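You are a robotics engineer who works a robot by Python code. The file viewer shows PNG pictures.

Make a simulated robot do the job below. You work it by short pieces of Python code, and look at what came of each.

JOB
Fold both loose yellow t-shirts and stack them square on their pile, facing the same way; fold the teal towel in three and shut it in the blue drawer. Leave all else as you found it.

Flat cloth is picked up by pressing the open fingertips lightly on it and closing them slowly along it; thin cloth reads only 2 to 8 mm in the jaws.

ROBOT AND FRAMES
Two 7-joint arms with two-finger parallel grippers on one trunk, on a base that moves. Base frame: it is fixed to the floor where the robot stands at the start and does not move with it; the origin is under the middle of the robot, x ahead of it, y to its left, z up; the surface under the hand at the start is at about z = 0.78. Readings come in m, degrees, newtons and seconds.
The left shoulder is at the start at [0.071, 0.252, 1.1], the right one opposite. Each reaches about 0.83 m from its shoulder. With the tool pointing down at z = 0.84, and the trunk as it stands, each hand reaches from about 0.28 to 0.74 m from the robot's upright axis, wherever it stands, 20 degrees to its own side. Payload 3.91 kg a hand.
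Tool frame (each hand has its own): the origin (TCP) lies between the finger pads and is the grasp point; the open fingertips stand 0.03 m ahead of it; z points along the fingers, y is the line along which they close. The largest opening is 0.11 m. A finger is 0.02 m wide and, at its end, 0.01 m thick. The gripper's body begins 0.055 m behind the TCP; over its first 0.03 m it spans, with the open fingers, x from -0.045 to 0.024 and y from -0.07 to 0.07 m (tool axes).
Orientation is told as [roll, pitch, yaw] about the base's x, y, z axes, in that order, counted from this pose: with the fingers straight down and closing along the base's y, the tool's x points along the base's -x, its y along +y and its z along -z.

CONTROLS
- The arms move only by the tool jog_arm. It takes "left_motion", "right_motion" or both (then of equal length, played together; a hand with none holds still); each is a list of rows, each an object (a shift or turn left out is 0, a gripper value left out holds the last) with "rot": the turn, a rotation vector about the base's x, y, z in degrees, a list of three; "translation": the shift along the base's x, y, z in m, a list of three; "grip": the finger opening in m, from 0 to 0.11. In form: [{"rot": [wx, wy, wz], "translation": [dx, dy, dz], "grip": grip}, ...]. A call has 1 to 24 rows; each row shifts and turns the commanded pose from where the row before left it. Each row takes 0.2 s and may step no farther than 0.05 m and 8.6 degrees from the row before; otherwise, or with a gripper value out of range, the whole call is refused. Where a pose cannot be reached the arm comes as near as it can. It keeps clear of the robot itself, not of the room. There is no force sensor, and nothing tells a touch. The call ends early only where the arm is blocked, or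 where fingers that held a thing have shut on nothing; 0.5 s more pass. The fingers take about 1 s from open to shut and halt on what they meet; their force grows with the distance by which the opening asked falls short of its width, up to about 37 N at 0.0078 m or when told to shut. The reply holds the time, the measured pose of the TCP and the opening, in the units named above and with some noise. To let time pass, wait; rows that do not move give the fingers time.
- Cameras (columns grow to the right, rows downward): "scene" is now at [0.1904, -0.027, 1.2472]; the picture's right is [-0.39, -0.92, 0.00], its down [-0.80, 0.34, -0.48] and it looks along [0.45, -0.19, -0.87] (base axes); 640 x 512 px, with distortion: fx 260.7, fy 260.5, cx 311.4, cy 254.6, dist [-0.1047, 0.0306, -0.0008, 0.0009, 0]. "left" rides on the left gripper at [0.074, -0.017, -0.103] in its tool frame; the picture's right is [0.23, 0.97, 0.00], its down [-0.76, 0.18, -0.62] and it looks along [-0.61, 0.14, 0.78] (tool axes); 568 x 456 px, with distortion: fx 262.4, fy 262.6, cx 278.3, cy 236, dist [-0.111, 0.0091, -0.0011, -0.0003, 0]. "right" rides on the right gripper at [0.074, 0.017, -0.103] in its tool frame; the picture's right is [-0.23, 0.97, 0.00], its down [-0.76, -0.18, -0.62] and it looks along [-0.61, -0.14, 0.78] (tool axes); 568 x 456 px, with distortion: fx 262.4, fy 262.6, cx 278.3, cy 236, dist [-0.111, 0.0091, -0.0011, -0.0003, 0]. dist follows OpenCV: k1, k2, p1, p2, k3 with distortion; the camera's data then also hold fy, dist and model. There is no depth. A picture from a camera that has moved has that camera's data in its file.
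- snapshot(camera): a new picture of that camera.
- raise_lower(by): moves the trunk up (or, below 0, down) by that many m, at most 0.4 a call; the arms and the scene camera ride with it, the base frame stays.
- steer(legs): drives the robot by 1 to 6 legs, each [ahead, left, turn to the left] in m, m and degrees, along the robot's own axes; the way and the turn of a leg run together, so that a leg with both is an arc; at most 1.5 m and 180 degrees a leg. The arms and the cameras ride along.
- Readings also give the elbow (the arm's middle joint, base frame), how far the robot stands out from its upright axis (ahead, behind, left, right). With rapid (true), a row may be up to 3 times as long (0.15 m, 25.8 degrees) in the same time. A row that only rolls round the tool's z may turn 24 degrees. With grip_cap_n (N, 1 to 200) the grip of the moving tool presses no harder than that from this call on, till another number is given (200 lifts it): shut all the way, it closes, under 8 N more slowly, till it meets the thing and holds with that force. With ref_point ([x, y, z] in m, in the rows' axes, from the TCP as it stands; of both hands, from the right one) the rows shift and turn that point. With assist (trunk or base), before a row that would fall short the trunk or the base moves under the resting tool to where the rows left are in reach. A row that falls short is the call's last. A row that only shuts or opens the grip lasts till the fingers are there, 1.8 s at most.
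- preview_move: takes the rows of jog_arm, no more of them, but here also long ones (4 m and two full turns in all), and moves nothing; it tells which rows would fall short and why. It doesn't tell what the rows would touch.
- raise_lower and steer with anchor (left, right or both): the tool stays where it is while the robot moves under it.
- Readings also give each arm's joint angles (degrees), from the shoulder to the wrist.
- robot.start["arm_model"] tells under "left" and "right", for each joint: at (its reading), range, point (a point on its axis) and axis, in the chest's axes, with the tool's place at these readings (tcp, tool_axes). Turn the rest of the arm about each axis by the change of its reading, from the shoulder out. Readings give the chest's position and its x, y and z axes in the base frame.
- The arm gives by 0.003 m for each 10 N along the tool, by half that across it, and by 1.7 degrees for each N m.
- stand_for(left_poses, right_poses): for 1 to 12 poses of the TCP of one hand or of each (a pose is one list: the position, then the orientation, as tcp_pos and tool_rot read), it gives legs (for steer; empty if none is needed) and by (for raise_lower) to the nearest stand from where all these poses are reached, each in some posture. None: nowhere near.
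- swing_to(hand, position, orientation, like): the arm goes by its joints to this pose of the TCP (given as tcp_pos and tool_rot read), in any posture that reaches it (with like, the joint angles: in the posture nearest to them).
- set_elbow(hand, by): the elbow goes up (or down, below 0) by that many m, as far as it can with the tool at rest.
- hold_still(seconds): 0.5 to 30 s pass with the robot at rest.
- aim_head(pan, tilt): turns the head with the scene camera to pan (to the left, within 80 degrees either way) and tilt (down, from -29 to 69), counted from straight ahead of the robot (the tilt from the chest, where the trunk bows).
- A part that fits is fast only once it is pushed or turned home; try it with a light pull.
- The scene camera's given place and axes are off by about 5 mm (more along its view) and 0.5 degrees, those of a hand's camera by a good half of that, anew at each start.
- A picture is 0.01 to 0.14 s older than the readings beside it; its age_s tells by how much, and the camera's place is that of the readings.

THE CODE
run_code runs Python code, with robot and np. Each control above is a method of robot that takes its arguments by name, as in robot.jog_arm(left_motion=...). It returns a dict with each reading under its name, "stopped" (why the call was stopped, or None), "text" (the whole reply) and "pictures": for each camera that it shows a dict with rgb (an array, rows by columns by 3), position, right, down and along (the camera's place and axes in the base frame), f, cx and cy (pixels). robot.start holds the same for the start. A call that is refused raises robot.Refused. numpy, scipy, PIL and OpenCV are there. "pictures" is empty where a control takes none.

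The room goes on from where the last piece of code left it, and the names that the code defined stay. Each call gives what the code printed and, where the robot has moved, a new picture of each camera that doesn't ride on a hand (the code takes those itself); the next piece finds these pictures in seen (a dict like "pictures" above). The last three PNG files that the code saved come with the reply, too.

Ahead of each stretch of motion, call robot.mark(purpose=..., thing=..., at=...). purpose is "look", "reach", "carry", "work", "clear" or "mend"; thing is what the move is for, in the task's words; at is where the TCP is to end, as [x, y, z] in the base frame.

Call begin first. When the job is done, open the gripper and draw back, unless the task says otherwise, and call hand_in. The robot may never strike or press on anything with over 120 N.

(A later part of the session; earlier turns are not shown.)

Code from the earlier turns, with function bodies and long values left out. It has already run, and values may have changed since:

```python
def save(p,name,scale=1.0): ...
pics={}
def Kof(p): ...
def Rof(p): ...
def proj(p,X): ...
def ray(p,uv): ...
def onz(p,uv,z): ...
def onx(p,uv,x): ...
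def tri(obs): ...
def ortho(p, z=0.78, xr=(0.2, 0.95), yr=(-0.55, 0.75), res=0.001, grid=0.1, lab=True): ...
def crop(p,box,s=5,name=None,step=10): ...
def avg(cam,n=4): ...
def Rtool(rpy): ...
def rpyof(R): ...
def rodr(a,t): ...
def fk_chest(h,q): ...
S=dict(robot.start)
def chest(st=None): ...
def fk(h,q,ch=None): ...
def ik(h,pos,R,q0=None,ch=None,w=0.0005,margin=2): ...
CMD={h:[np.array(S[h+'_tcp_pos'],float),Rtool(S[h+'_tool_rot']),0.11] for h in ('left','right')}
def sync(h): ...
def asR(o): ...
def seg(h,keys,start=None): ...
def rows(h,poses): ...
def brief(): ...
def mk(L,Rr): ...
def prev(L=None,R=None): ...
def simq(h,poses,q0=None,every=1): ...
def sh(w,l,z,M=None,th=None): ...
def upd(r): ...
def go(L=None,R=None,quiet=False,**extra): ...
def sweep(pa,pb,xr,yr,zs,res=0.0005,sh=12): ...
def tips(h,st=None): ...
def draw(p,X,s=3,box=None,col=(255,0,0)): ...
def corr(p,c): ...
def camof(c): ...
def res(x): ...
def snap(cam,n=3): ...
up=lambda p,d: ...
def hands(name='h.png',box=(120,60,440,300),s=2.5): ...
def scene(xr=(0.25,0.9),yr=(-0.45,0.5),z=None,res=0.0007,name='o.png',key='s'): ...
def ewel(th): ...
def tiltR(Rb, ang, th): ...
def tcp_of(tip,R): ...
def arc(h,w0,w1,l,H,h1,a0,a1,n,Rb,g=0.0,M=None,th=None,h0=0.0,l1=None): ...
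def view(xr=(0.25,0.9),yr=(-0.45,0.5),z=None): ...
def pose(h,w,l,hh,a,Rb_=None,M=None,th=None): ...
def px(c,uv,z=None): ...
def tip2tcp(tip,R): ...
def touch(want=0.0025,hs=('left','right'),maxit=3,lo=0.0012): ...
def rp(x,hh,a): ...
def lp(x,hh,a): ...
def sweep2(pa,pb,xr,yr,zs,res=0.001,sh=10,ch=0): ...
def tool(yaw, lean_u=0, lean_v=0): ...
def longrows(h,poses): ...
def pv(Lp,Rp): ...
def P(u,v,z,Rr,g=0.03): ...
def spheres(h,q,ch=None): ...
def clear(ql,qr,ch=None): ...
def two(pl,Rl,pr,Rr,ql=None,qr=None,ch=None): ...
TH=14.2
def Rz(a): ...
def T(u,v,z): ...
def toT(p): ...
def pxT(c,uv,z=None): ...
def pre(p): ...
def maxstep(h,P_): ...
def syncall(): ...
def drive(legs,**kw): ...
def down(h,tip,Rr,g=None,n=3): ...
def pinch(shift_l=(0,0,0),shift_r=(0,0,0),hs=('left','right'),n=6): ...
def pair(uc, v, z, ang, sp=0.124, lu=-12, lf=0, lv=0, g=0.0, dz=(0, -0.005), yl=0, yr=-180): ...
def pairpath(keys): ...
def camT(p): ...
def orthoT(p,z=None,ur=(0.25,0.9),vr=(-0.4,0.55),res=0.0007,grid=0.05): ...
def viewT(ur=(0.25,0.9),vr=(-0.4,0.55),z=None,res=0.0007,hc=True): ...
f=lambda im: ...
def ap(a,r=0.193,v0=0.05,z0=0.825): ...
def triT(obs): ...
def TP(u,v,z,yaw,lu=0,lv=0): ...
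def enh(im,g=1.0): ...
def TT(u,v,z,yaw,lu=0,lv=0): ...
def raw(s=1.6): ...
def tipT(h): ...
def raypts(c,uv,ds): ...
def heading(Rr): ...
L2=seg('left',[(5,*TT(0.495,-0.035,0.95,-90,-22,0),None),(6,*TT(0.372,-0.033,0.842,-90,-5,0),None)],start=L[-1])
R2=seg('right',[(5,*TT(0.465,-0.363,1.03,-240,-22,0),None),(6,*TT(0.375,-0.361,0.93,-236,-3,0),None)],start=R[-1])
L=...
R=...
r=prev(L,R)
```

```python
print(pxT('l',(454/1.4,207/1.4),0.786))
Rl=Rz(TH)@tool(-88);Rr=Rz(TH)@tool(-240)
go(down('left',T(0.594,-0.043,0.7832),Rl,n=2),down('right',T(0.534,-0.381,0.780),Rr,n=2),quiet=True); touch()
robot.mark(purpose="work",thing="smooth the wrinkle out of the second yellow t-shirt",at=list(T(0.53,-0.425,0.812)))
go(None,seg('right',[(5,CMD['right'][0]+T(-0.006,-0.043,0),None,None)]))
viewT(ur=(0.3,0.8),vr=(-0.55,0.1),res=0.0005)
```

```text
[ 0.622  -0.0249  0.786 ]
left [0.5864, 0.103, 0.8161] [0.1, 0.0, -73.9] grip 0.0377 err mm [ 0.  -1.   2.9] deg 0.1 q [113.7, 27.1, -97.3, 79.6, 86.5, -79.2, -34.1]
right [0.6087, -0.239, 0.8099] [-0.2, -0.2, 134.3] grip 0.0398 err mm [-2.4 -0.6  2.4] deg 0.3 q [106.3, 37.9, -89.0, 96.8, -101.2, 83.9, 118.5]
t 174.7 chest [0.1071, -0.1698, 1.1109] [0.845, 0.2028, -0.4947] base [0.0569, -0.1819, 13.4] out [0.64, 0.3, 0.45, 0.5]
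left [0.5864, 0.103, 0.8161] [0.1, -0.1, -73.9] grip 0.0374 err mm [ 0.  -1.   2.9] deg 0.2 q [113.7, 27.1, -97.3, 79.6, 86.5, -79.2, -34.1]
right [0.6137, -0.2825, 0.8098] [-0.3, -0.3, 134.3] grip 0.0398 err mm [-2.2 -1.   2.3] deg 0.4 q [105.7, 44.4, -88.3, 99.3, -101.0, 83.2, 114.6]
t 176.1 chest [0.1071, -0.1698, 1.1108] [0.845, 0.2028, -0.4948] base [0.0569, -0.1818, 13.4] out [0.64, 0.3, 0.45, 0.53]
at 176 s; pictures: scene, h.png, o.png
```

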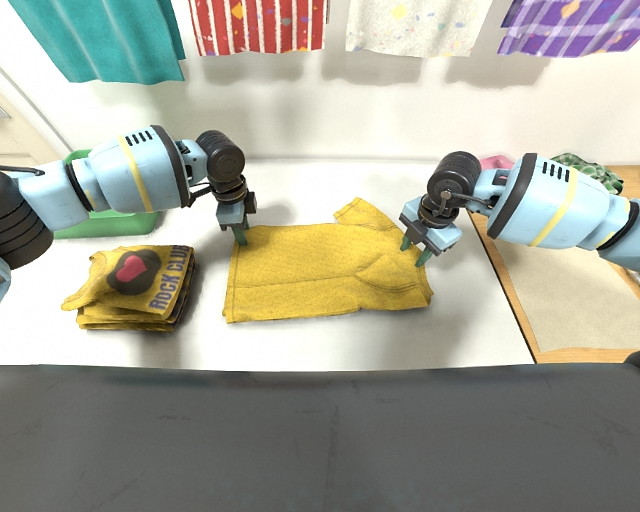

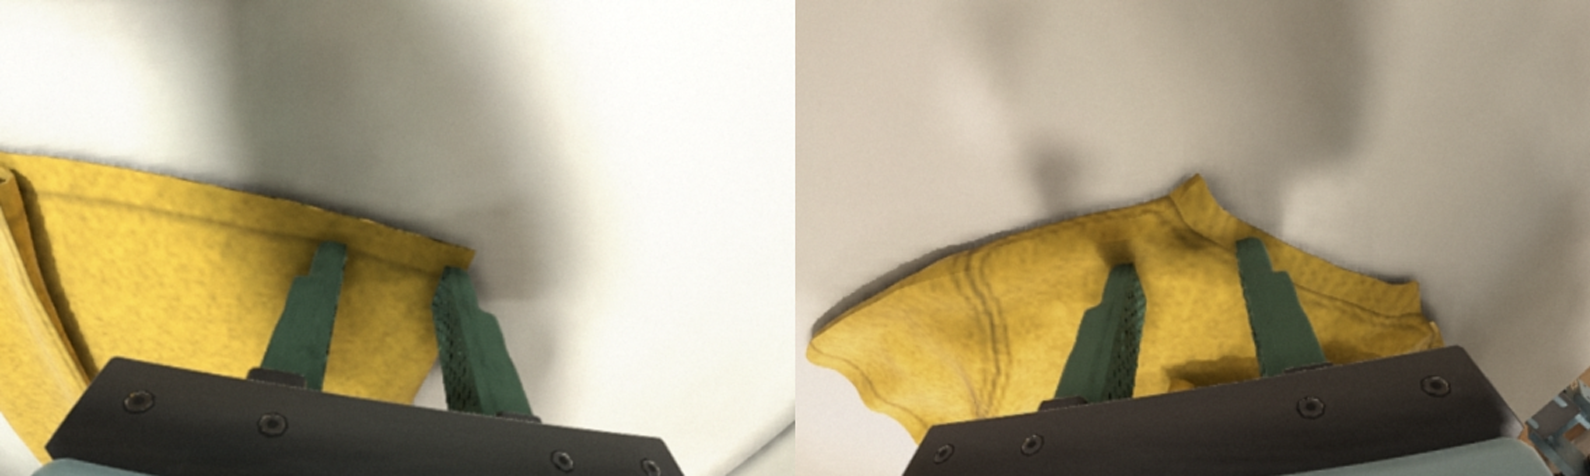

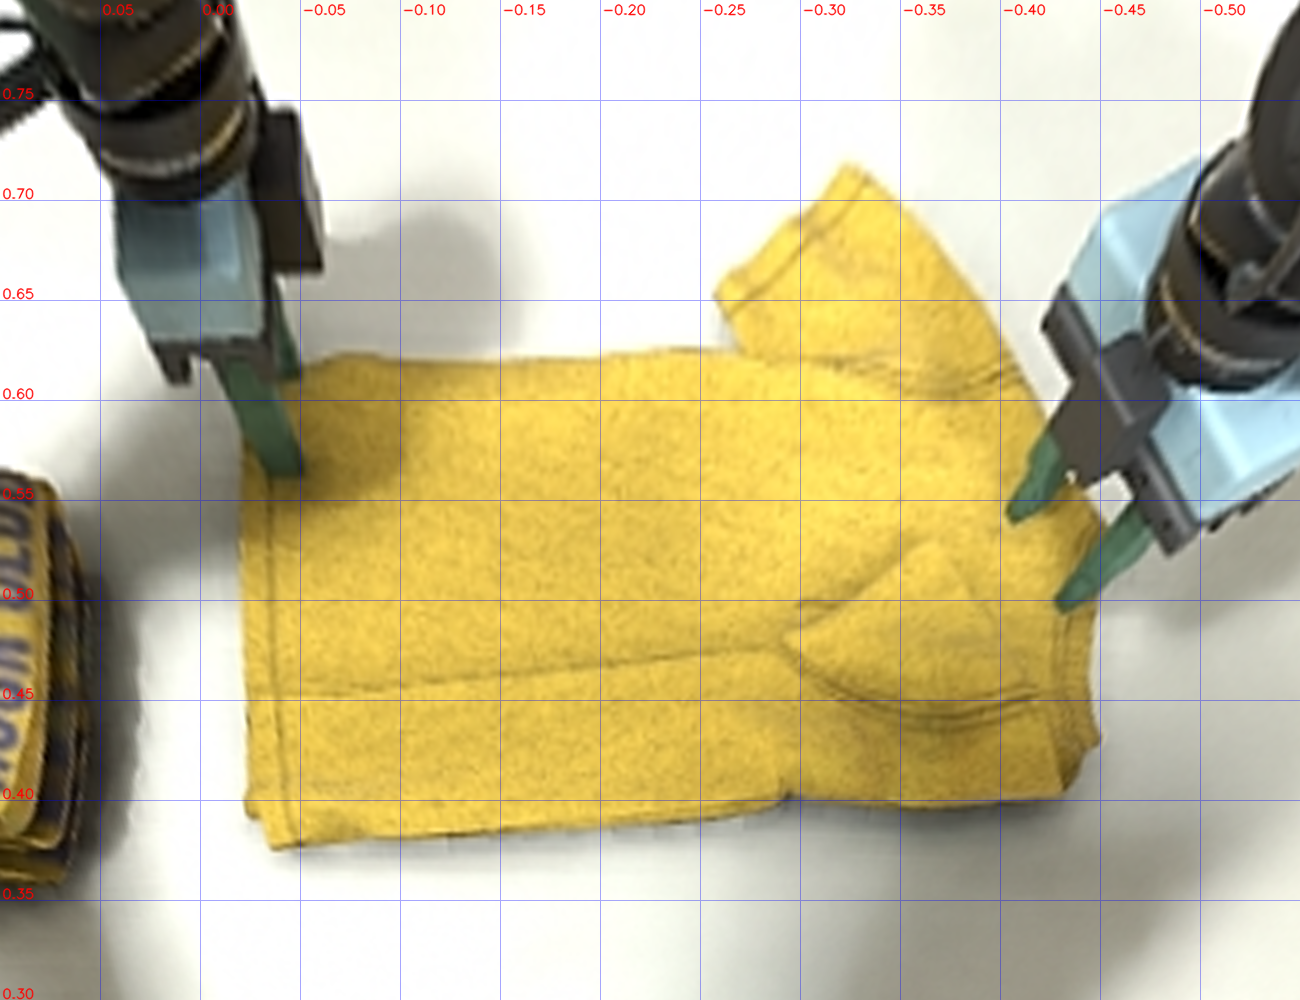

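```python
robot.mark(purpose="reach",thing="far sleeve of the second yellow t-shirt",at=list(T(0.676,-0.315,0.81)))
R=seg('right',[(2,*TT(0.535,-0.42,0.815,-240),None),(5,*TT(0.668,-0.32,0.82,-240),0.04)])
R=R+seg('right',[(1,*TT(0.677,-0.315,0.795,-240),None),(1,*TT(0.677,-0.315,0.785,-240),None),(2,*TT(0.677,-0.315,0.778,-240),None)],start=R[-1])
r=prev(None,R)
if 'every row' in r['text']:
    go(None,R,quiet=True); touch(hs=('right',)); hands('h0.png')
    robot.mark(purpose="work",thing="fold the far side of the second yellow t-shirt",at=list(T(0.49,-0.043,0.825)))
    pinch(shift_l=T(-0.016,0,0),shift_r=T(-0.0147,-0.0085,0))
    viewT(ur=(0.3,0.8),vr=(-0.55,0.1),res=0.0005)
```

```text
preview: every row is in reach
left [0.5865, 0.1029, 0.8162] [0.0, 0.0, -73.8] grip 0.0377 err mm [ 0.1 -1.1  3. ] deg 0.0 q [113.9, 27.1, -97.2, 79.7, 86.5, -79.3, -34.0]
right [0.731, -0.14, 0.8092] [-0.1, 0.1, 134.3] grip 0.0398 err mm [-2.6 -0.7  1.2] deg 0.2 q [109.2, 7.5, -87.4, 41.9, -98.0, 83.0, 93.9]
t 178.6 chest [0.1074, -0.1695, 1.11] [0.8443, 0.2026, -0.496] base [0.0569, -0.1819, 13.4] out [0.73, 0.3, 0.45, 0.34]
left [0.5723, 0.0981, 0.816] [0.3, -0.4, -73.9] grip 0.0053 err mm [ 1.4 -2.   3.4] deg 0.5 q [113.7, 29.0, -97.2, 84.5, 85.6, -79.0, -31.2]
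right [0.7191, -0.1517, 0.8092] [-0.5, 0.0, 134.6] grip 0.0031 err mm [-2.3 -0.6  1.8] deg 0.6 q [108.8, 12.7, -87.6, 51.6, -98.5, 82.9, 98.2]
t 180.5 chest [0.1074, -0.1695, 1.11] [0.8444, 0.2026, -0.496] base [0.0569, -0.1818, 13.4] out [0.72, 0.3, 0.46, 0.37]
at 181 s; pictures: scene, h0.png, h.png, o.png
```

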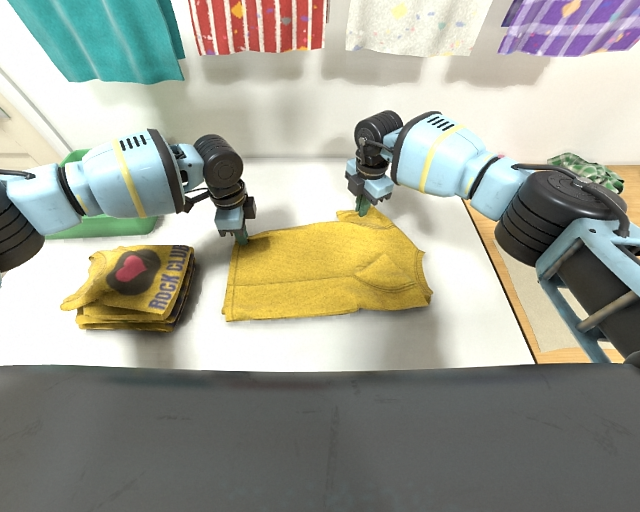

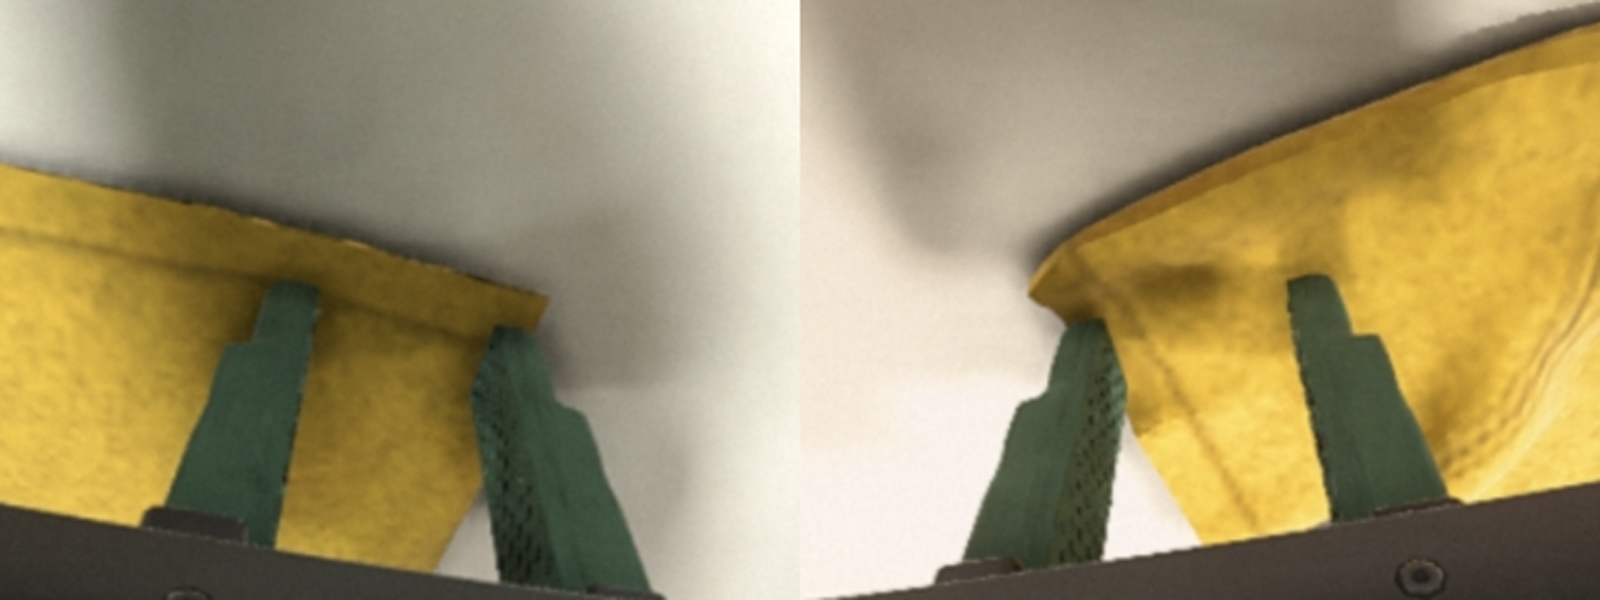

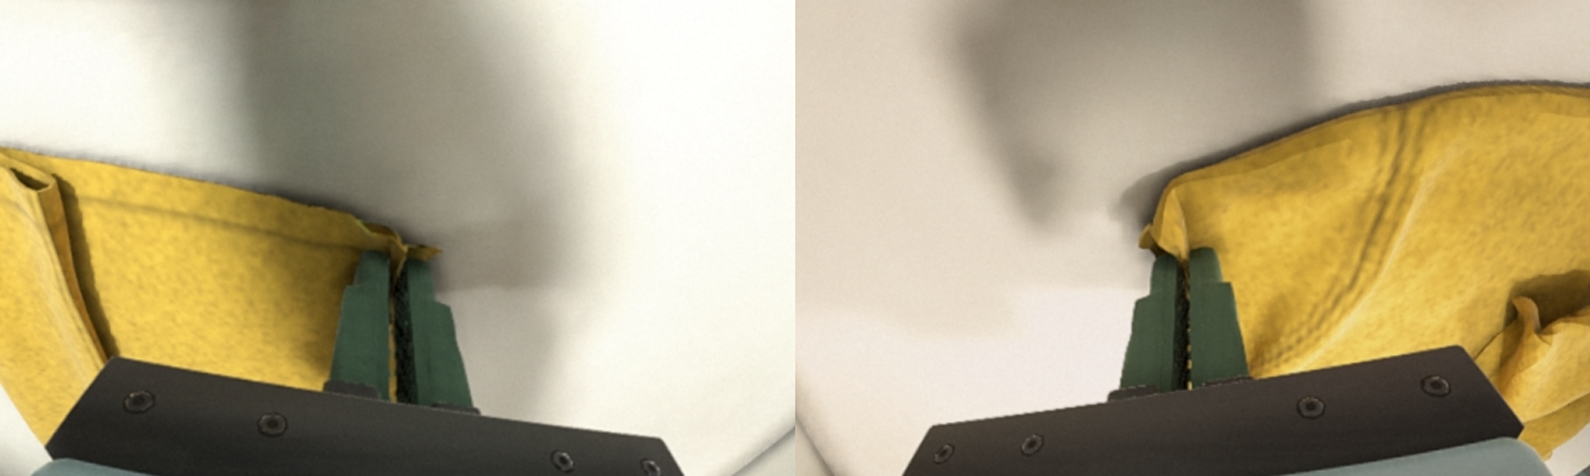

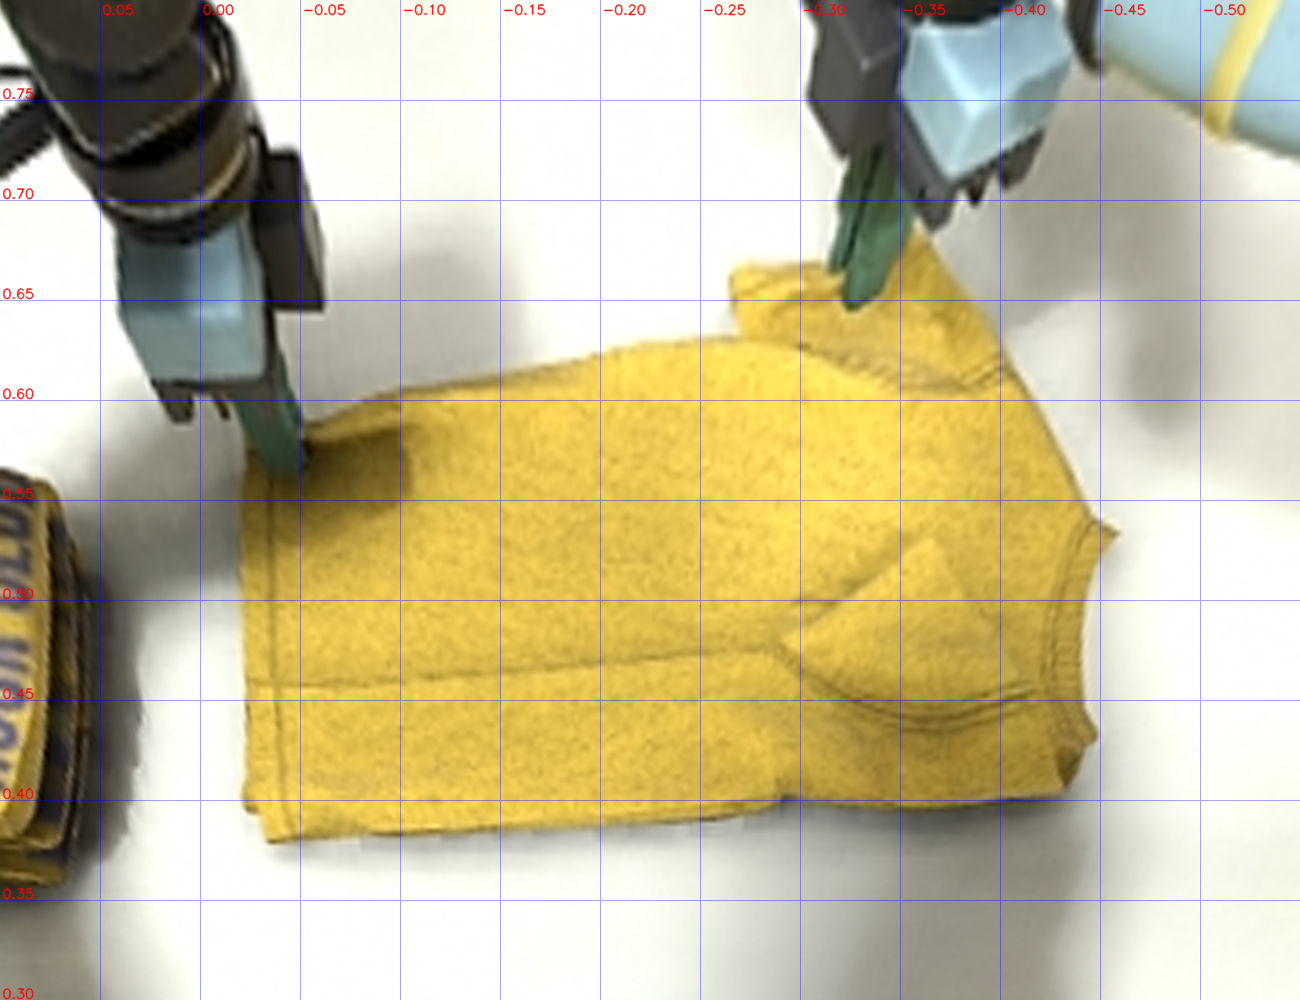

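```python
def arcT(p0,p1,H,z0,z1,o0,o1,n):
    out=[]
    for i in range(1,n+1):
        t=i/n; ph=np.pi*t; s_=(1-np.cos(ph))/2
        u,v=np.array(p0)+(np.array(p1)-np.array(p0))*s_
        o=np.array(o0,float)+(np.array(o1,float)-np.array(o0,float))*t
        out.append((*TT(u,v,z0+(z1-z0)*t+H*np.sin(ph),*o),0.0))
    return out
L=arcT((0.579,-0.043),(0.511,-0.046),0.036,0.786,0.80,(-88,0,0),(-88,-35,0),16)
R=arcT((0.661,-0.3235),(0.484,-0.333),0.074,0.781,0.802,(-240,0,0),(-252,-20,0),16)
r=prev(L,R);simq('right',R,every=8)
if 'every row' in r['text']:
    go(L,R); viewT(ur=(0.3,0.8),vr=(-0.55,0.1),res=0.0005)
```

```text
preview: every row is in reach
0 [ 0.718 -0.152  0.827] [ -1.   1. 133.] [110.  14. -87.  55. -99.  84. 101.] 0.0 0.0
8 [ 0.613 -0.184  0.895] [-10.   4. 127.] [ 114.   33.  -86.  102. -105.   88.  135.] 0.0 0.0
15 [ 0.541 -0.207  0.83 ] [-19.   6. 121.] [ 106.   39.  -92.  122. -125.   85.  157.] 0.0 0.0
left [0.4897, 0.0755, 0.824] [34.7, -1.4, -74.1] grip 0.0031 err mm [-0.3 -1.  -0.6] deg 0.4 q [113.2, 40.1, -106.6, 126.6, 37.6, -78.8, 9.9]
right [0.5382, -0.2072, 0.8295] [-19.3, 6.0, 121.1] grip 0.0031 err mm [-2.8 -0.6 -0.7] deg 0.2 q [107.2, 39.4, -93.6, 123.1, -124.6, 83.8, 157.7]
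t 184.3 chest [0.1079, -0.1693, 1.1099] [0.8441, 0.2026, -0.4965] base [0.0569, -0.1818, 13.4] out [0.51, 0.3, 0.52, 0.51]
at 184 s; pictures: scene, h.png, o.png
```

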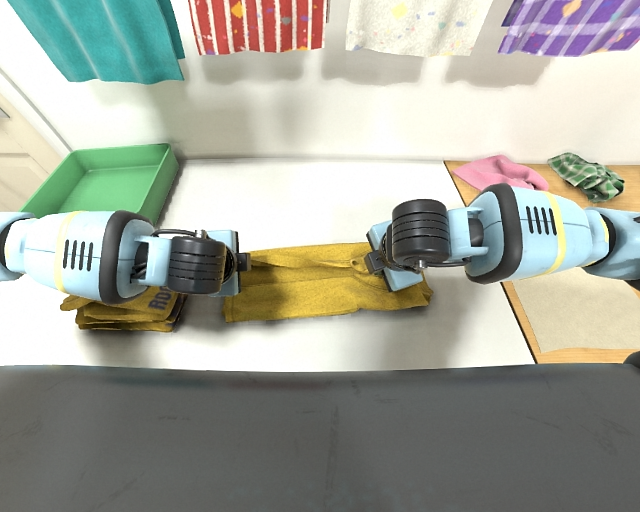

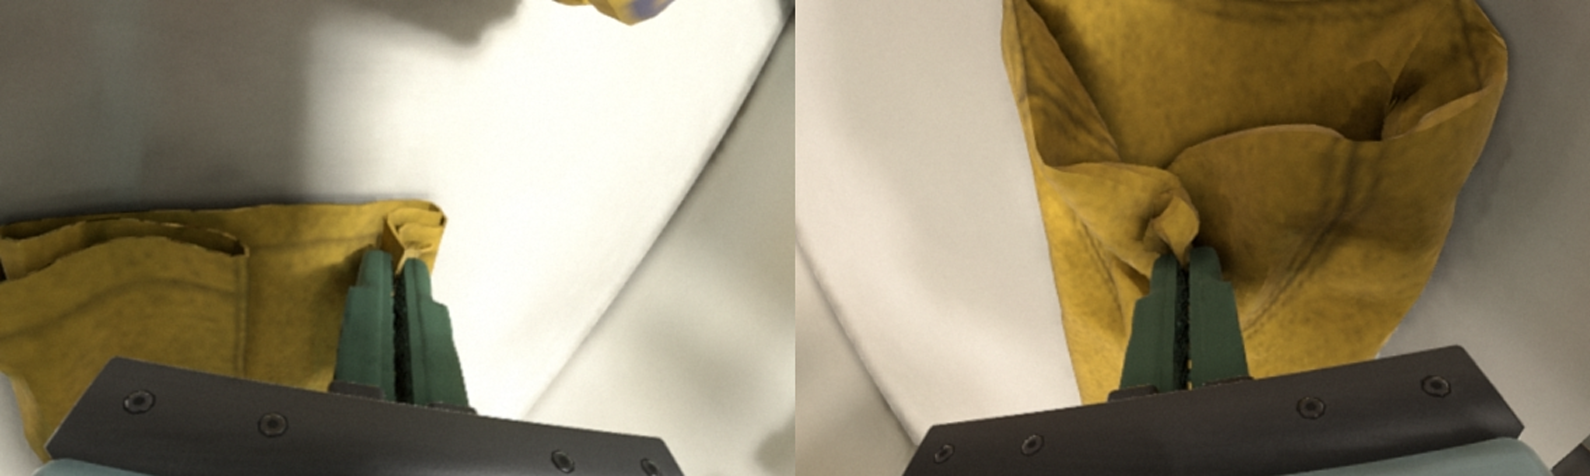

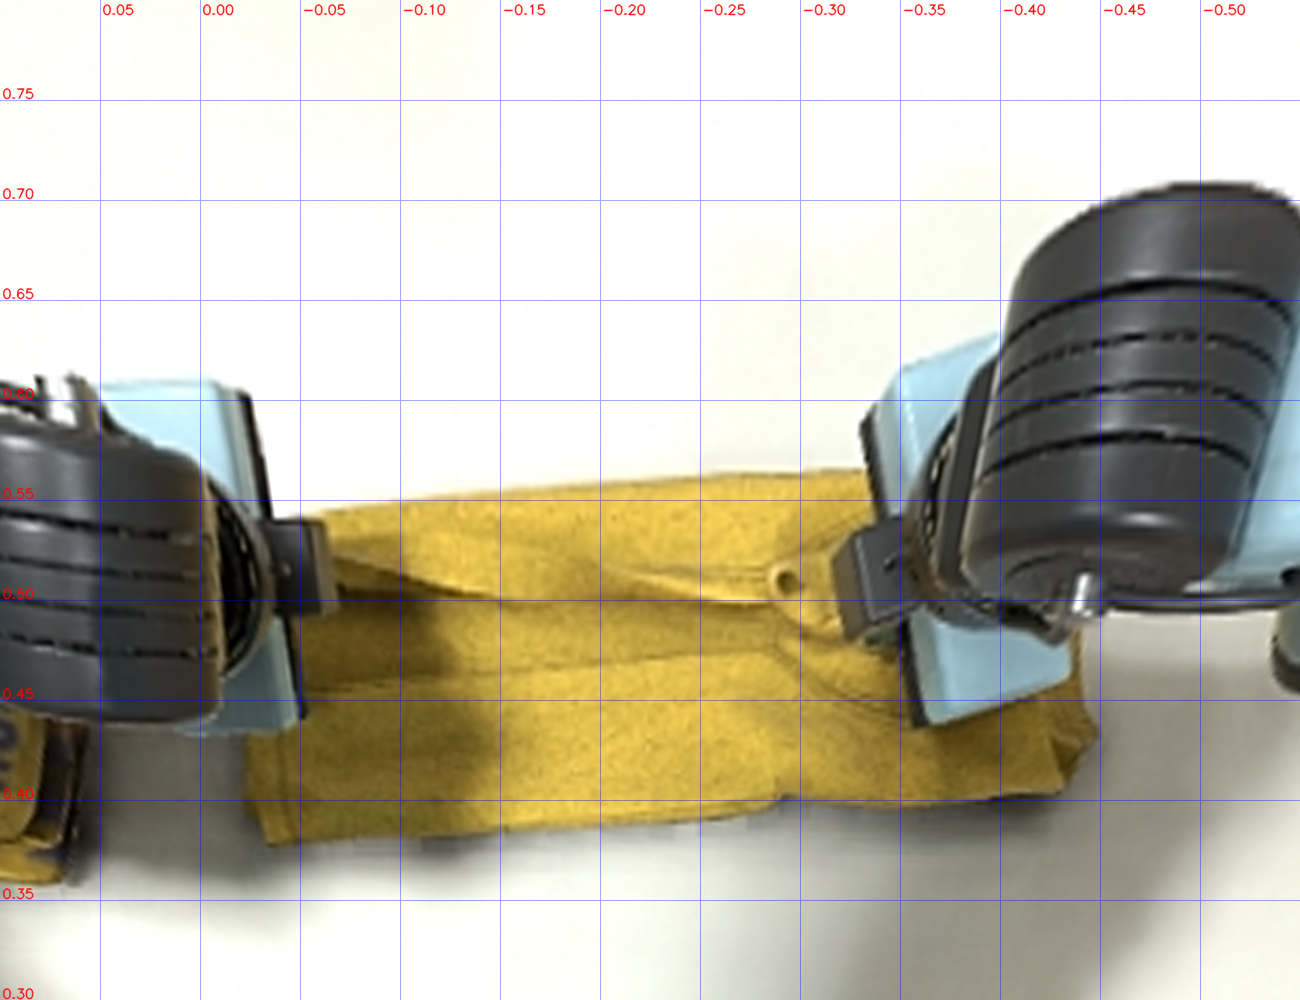

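```python
robot.mark(purpose="clear",thing="far flap of the second yellow t-shirt",at=list(T(0.45,-0.046,0.89)))
L=seg('left',[(4,*TT(0.501,-0.046,0.798,-88,-8,0),0.026),(4,*TT(0.458,-0.047,0.801,-88,0,0),None),(4,*TT(0.435,-0.047,0.86,-70,0,0),0.036)])
R=seg('right',[(4,*TT(0.474,-0.333,0.801,-252,-4,0),0.026),(4,*TT(0.432,-0.331,0.802,-252,0,0),None),(4,*TT(0.425,-0.32,0.865,-232,0,0),0.036)])
r=prev(L,R)
if 'every row' in r['text']:
    go(L,R); viewT(ur=(0.3,0.8),vr=(-0.55,0.1),res=0.0005)
```

```text
preview: every row is in reach
left [0.4331, 0.0598, 0.8897] [-0.1, 0.0, -55.6] grip 0.0365 err mm [-0.1 -1.3 -0.3] deg 0.2 q [121.8, 40.3, -96.1, 120.9, 89.0, -85.1, 11.4]
right [0.4886, -0.2074, 0.8947] [-0.3, -0.1, 142.2] grip 0.0362 err mm [-1.9 -1.4 -0.3] deg 0.3 q [113.7, 37.1, -86.1, 121.5, -94.1, 92.4, 135.3]
t 187.2 chest [0.1081, -0.1696, 1.11] [0.8441, 0.2026, -0.4964] base [0.0569, -0.1818, 13.4] out [0.49, 0.3, 0.51, 0.5]
at 187 s; pictures: scene, h.png, o.png
```

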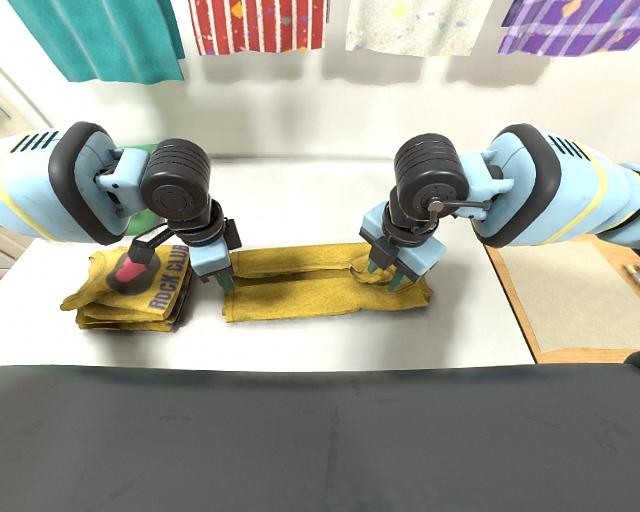

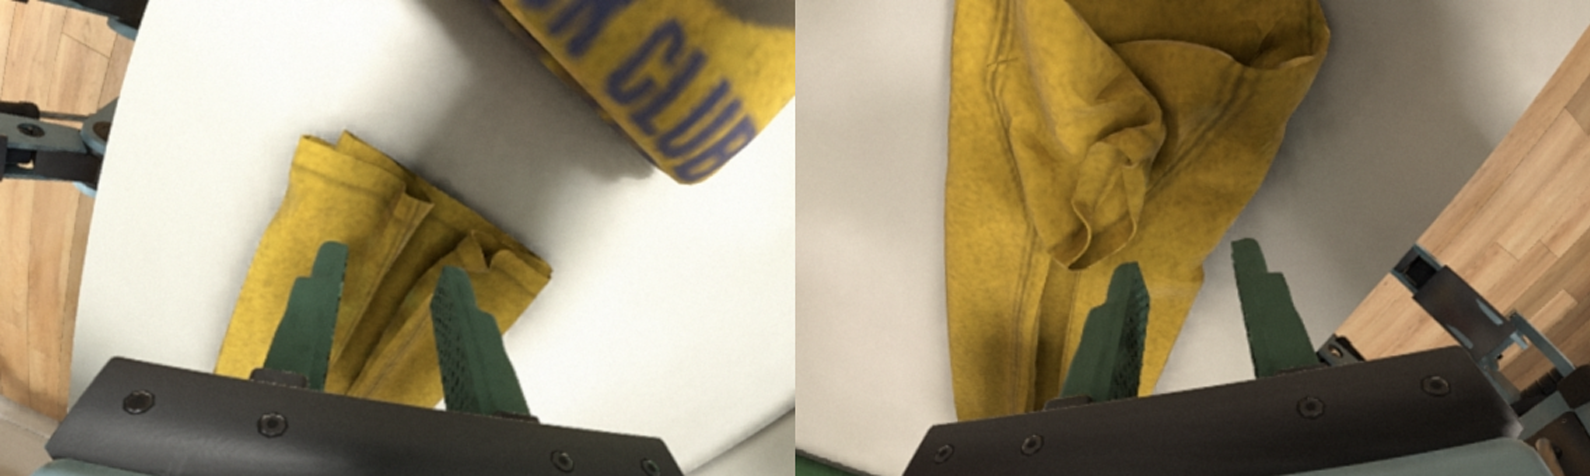

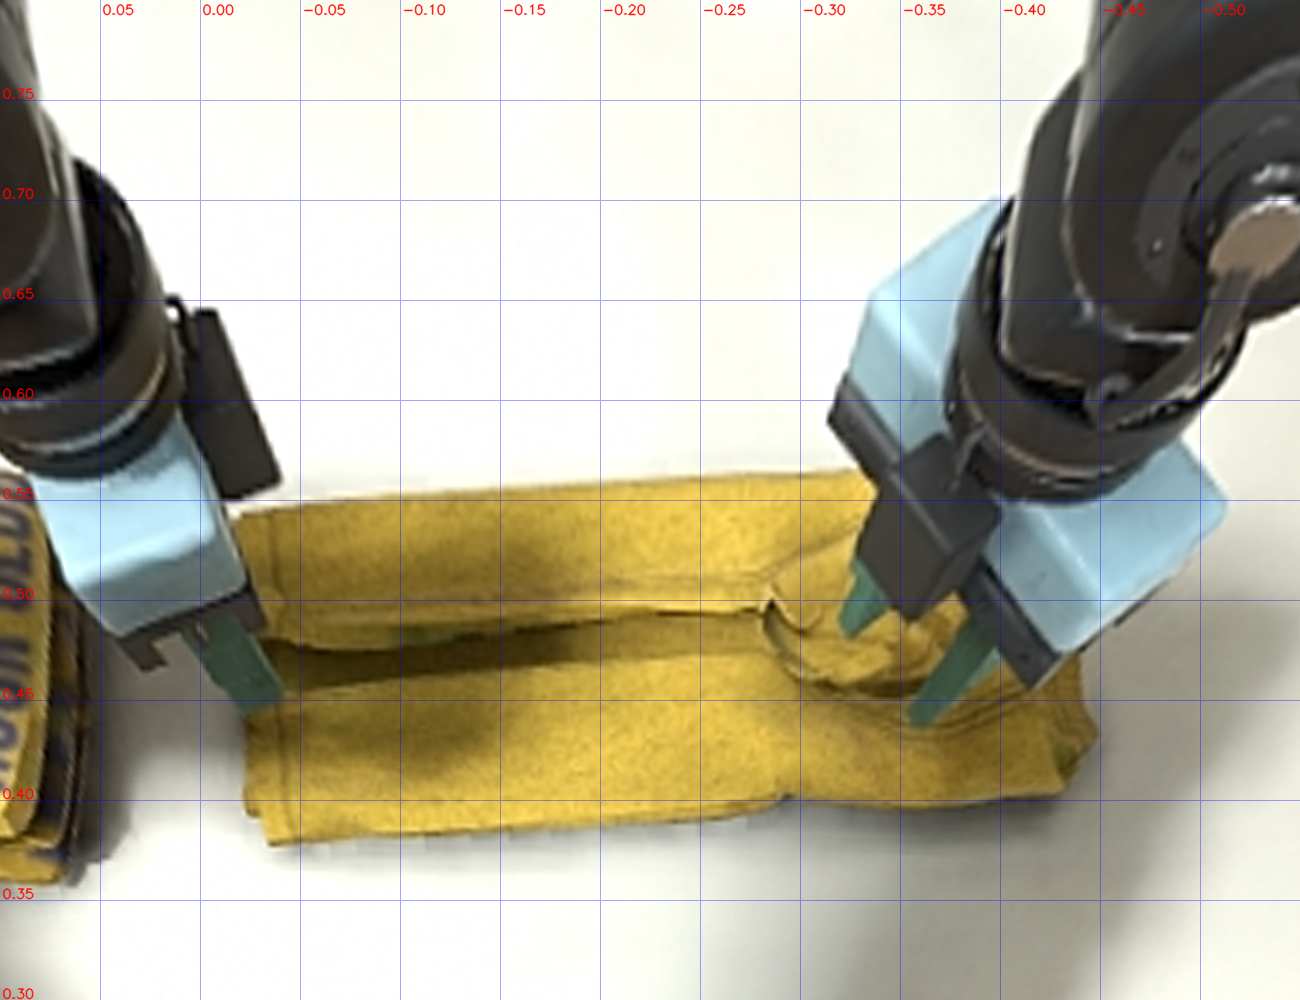

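```python
b=crop(pics['r'],(120,0,360,220),4,step=20);a=crop(pics['s'],(335,235,435,320),10)
h=min(a.shape[0],b.shape[0]); save(np.hstack([enh(b[:h],1.3),enh(a[:h])]),'c1.png')
save(np.hstack([enh(orthoT(pics['r'],z,(0.38,0.58),(-0.47,-0.24),0.0005,0.02),1.3) for z in (0.79,0.805,0.82)]),'o.png')
save(np.hstack([enh(orthoT(pics['s'],z,(0.38,0.58),(-0.47,-0.24),0.0005,0.02)) for z in (0.79,0.805,0.82)]),'o2.png')
```

```text
at 187 s; pictures: c1.png, o.png, o2.png
```

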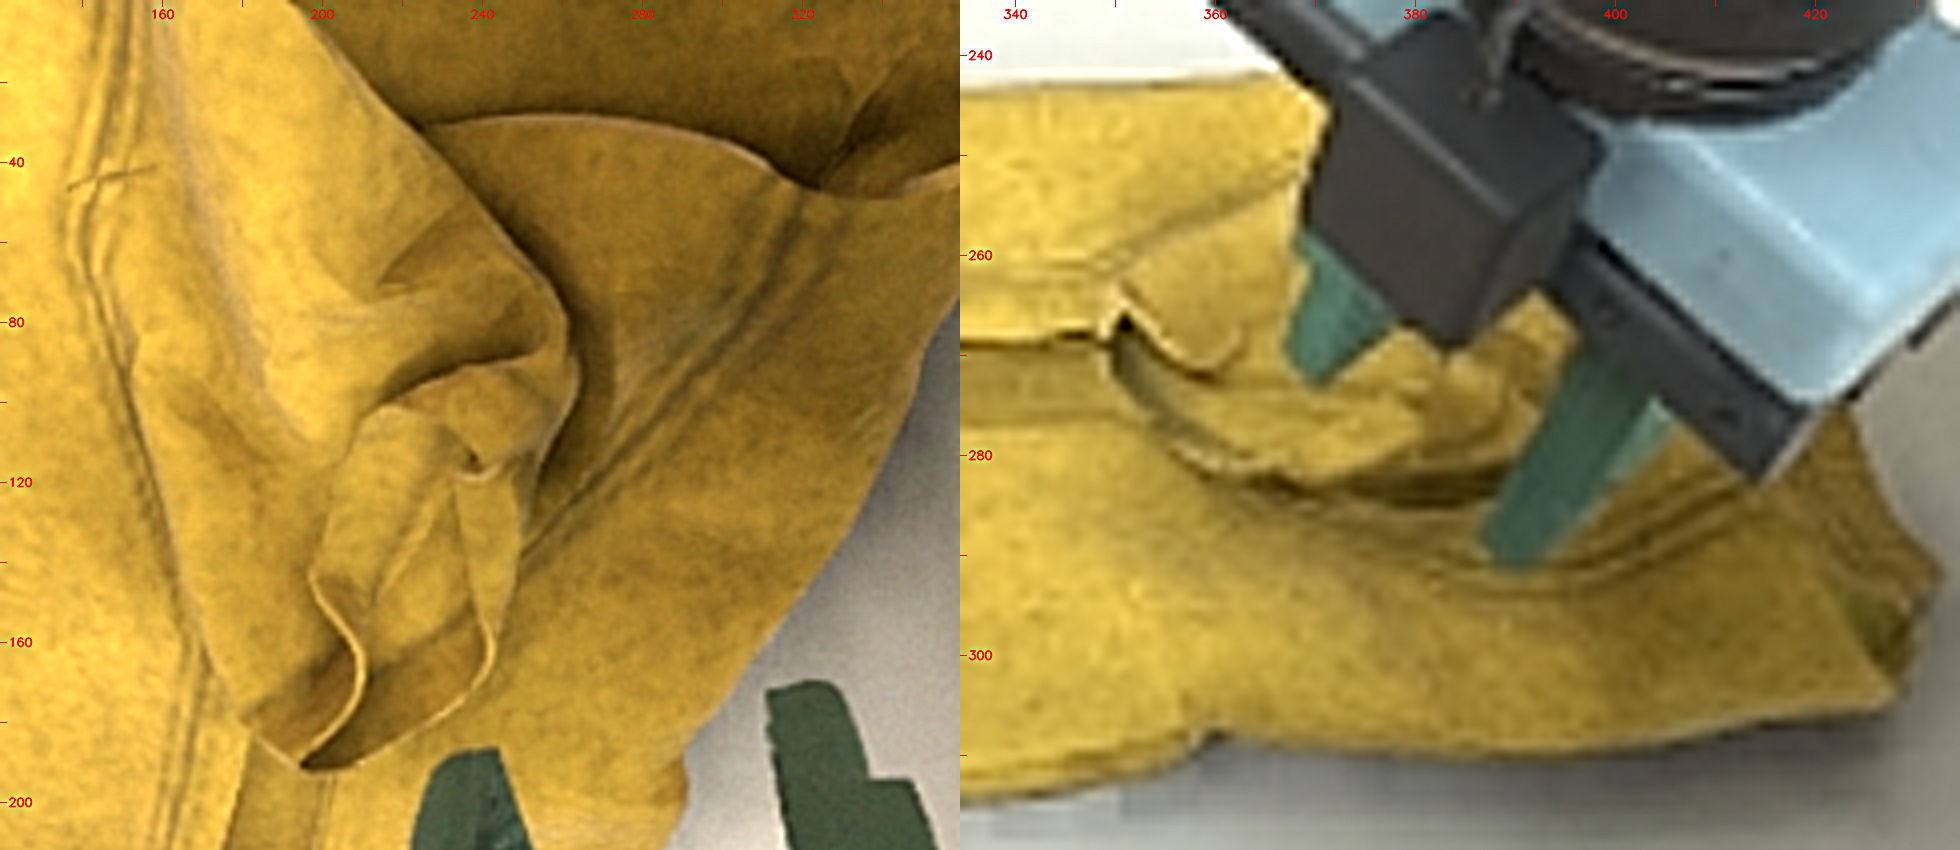

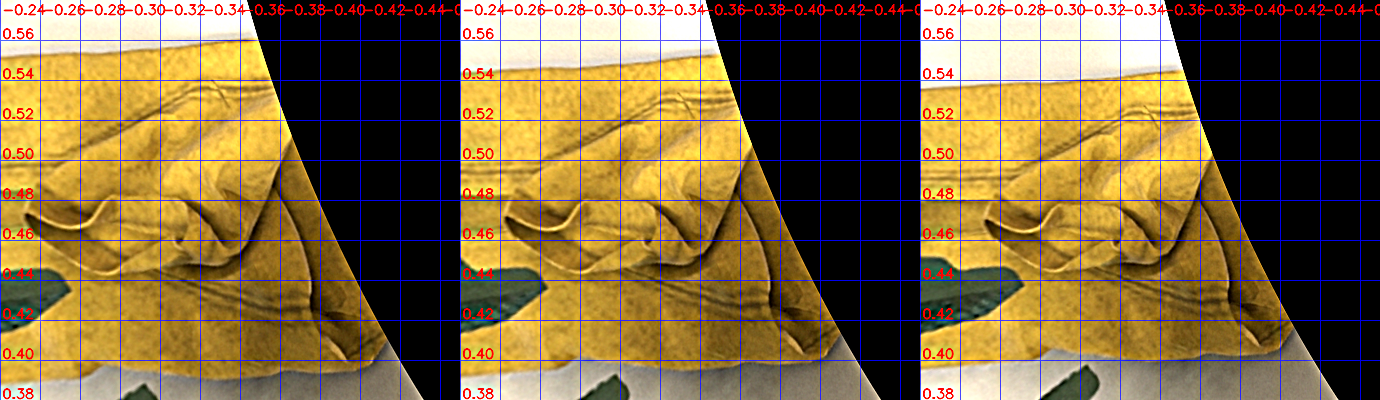

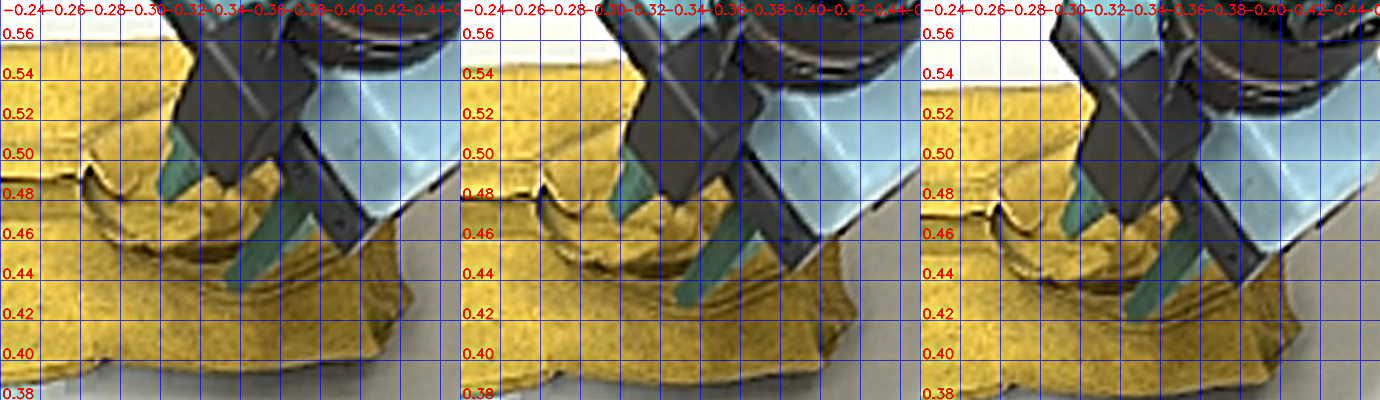

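```python
print('base',toT([*S['robot x, y, heading'][:2],0]),S['robot x, y, heading'][2])
print('hem',pxT('l',(302/1.4,135/1.4),0.79),pxT('l',(344/1.4,130/1.4),0.786),pxT('l',(552/1.4,270/1.4),0.789))
def shifted(K,dv): return [(n,dict(kw_,v=kw_['v']-dv)) for n,kw_ in K]
KH=[(12,dict(uc=0.461,v=-0.055,z=0.85,ang=2,sp=0.127,g=0.04)),(2,dict(uc=0.461,v=-0.055,z=0.786,ang=2,sp=0.127)),
    (2,dict(uc=0.455,v=0.0,z=0.93,ang=1,sp=0.127)),(2,dict(uc=0.446,v=0.12,z=1.0,ang=0,sp=0.127)),(2,dict(uc=0.446,v=0.2,z=0.945,ang=0,sp=0.127)),(2,dict(uc=0.446,v=0.235,z=0.885,ang=0,sp=0.127)),(1,dict(uc=0.446,v=0.225,z=0.85,ang=0,sp=0.127))]
for vr in (0.09,0.105,0.12):
    L,R=pairpath(shifted(KH,vr+0.19)); print(vr,robot.preview_move(**mk(L,R))['text'][:300])
```

```text
base [ 0.01056456 -0.19020315  0.        ] 13.4
hem [ 0.3754 -0.0382  0.79  ] [ 0.392  -0.0258  0.786 ] [ 0.5392 -0.0224  0.789 ]
0.09 every row is in reach
0.105 every row is in reach
0.12 every row is in reach
at 187 s; pictures: scene
```

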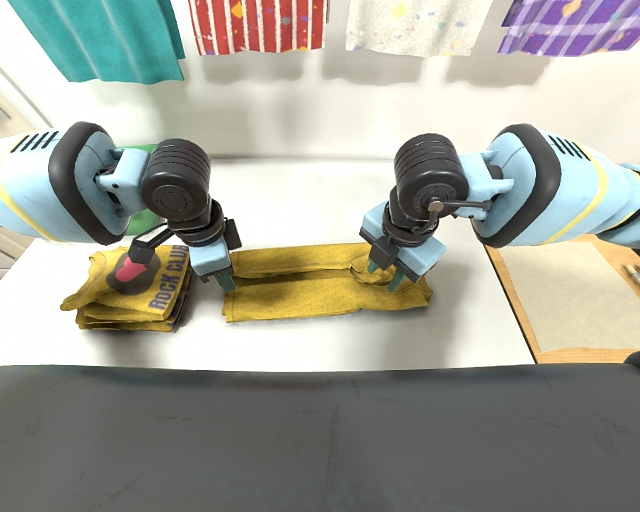

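```python
a,b=pair(uc=0.459,v=-0.056,z=0.86,ang=2,sp=0.128,g=0.04)
L=seg('left',[(10,*a)]); R=seg('right',[(10,b[0]+T(0.008,-0.30,0),b[1],0.04)])
print(maxstep('left',L),maxstep('right',R)); r=prev(L,R)
if 'every row' in r['text']:
    robot.mark(purpose="reach",thing="hem corners of the second yellow t-shirt",at=list(a[0]))
    go(L,R,quiet=True); drive([[0,0.30,0]],anchor='left')
    pics['l']=snap('left');pics['r']=snap('right')
    a_=orthoT(pics['l'],0.789,(0.34,0.60),(-0.18,0.08),0.0004,0.02);b_=orthoT(pics['r'],0.785,(0.34,0.60),(-0.18,0.08),0.0004,0.02)
    save(np.hstack([a_,b_]),'o.png',1.15)
```

```text
(np.float64(0.005), np.float64(7.3)) (np.float64(0.011), np.float64(5.4))
preview: every row is in reach
left [0.3901, 0.0416, 0.8886] [0.1, -12.0, 16.3] grip 0.0394 err mm [0. 0. 0.] deg 0.0 q [118.1, -14.8, -93.1, 89.5, 77.0, -90.9, 107.2]
right [0.5287, 0.0819, 0.8849] [-0.3, -0.1, -163.7] grip 0.0394 err mm [0. 0. 0.] deg 0.0 q [114.4, 35.5, -87.2, 99.2, -94.1, 90.2, 60.9]
t 196.2 chest [0.0366, 0.1254, 1.1105] [0.8441, 0.2038, -0.4959] base [-0.0118, 0.1095, 13.6] out [0.62, 0.3, 0.32, 0.49]
at 196 s; pictures: scene, o.png
```

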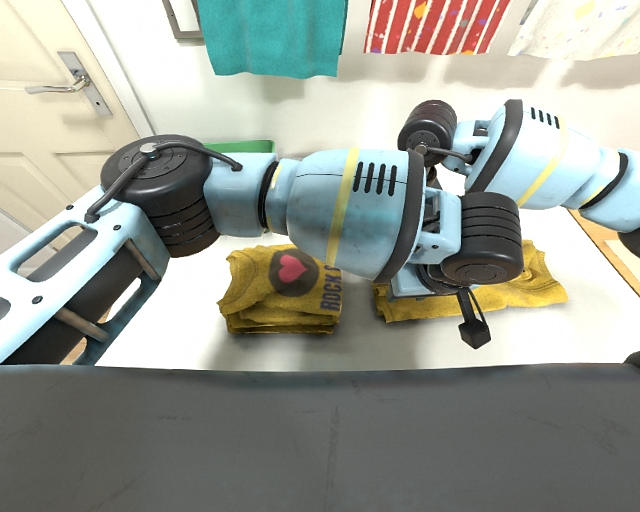

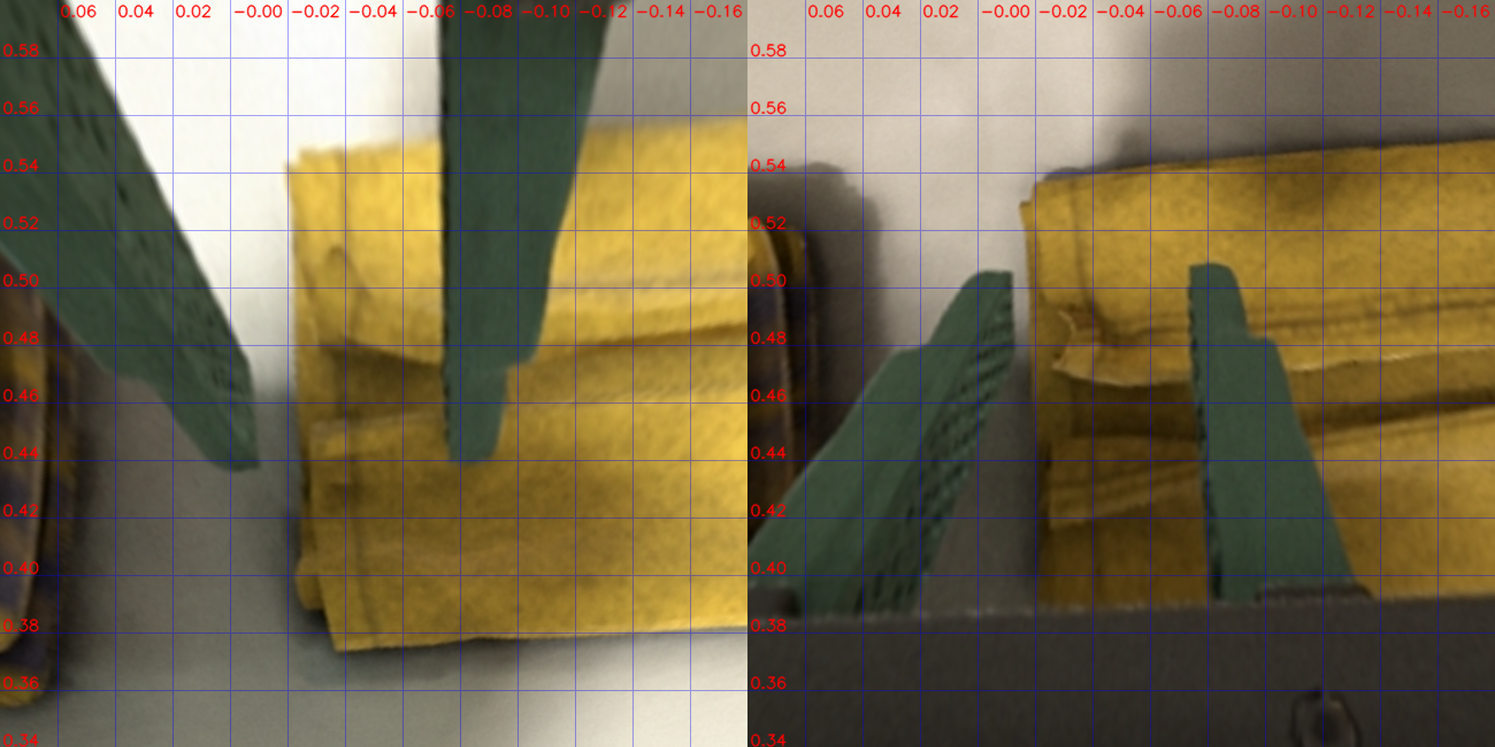

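```python
Rl=Rz(TH+4)@tool(0,-12);Rr=Rz(TH+4)@tool(-180,0)
go(down('left',T(0.396,-0.057,0.7862),Rl),down('right',T(0.52,-0.047,0.7795),Rr),quiet=True); touch()
robot.mark(purpose="carry",thing="hem of the second yellow t-shirt onto the pile",at=list(T(0.385,0.228,0.88)))
pinch(); hands()
```

```text
left [0.3916, 0.0392, 0.8169] [0.1, -12.0, 18.4] grip 0.0394 err mm [-0.4 -0.7  1.4] deg 0.2 q [111.4, -16.1, -100.2, 85.6, 71.1, -85.4, 109.0]
right [0.5156, 0.0824, 0.8126] [0.0, 0.1, -161.9] grip 0.0394 err mm [-0.   0.4  3.1] deg 0.1 q [107.4, 35.0, -90.6, 99.4, -101.3, 84.2, 60.5]
t 197.8 chest [0.0359, 0.1252, 1.1111] [0.8449, 0.2041, -0.4944] base [-0.0119, 0.1095, 13.6] out [0.61, 0.3, 0.32, 0.48]
left [0.3917, 0.0386, 0.8167] [0.0, -12.2, 18.1] grip 0.006 err mm [-0.3 -1.3  1.8] deg 0.2 q [111.4, -16.1, -100.2, 85.6, 71.0, -85.4, 108.8]
right [0.5159, 0.0822, 0.8122] [-0.1, 0.0, -161.8] grip 0.0048 err mm [0.3 0.2 3.3] deg 0.1 q [107.2, 35.1, -90.4, 99.3, -101.2, 84.1, 60.2]
t 205.8 chest [0.0358, 0.1252, 1.111] [0.8449, 0.2041, -0.4944] base [-0.0118, 0.1095, 13.6] out [0.61, 0.3, 0.32, 0.49]
at 206 s; pictures: scene, h.png
```

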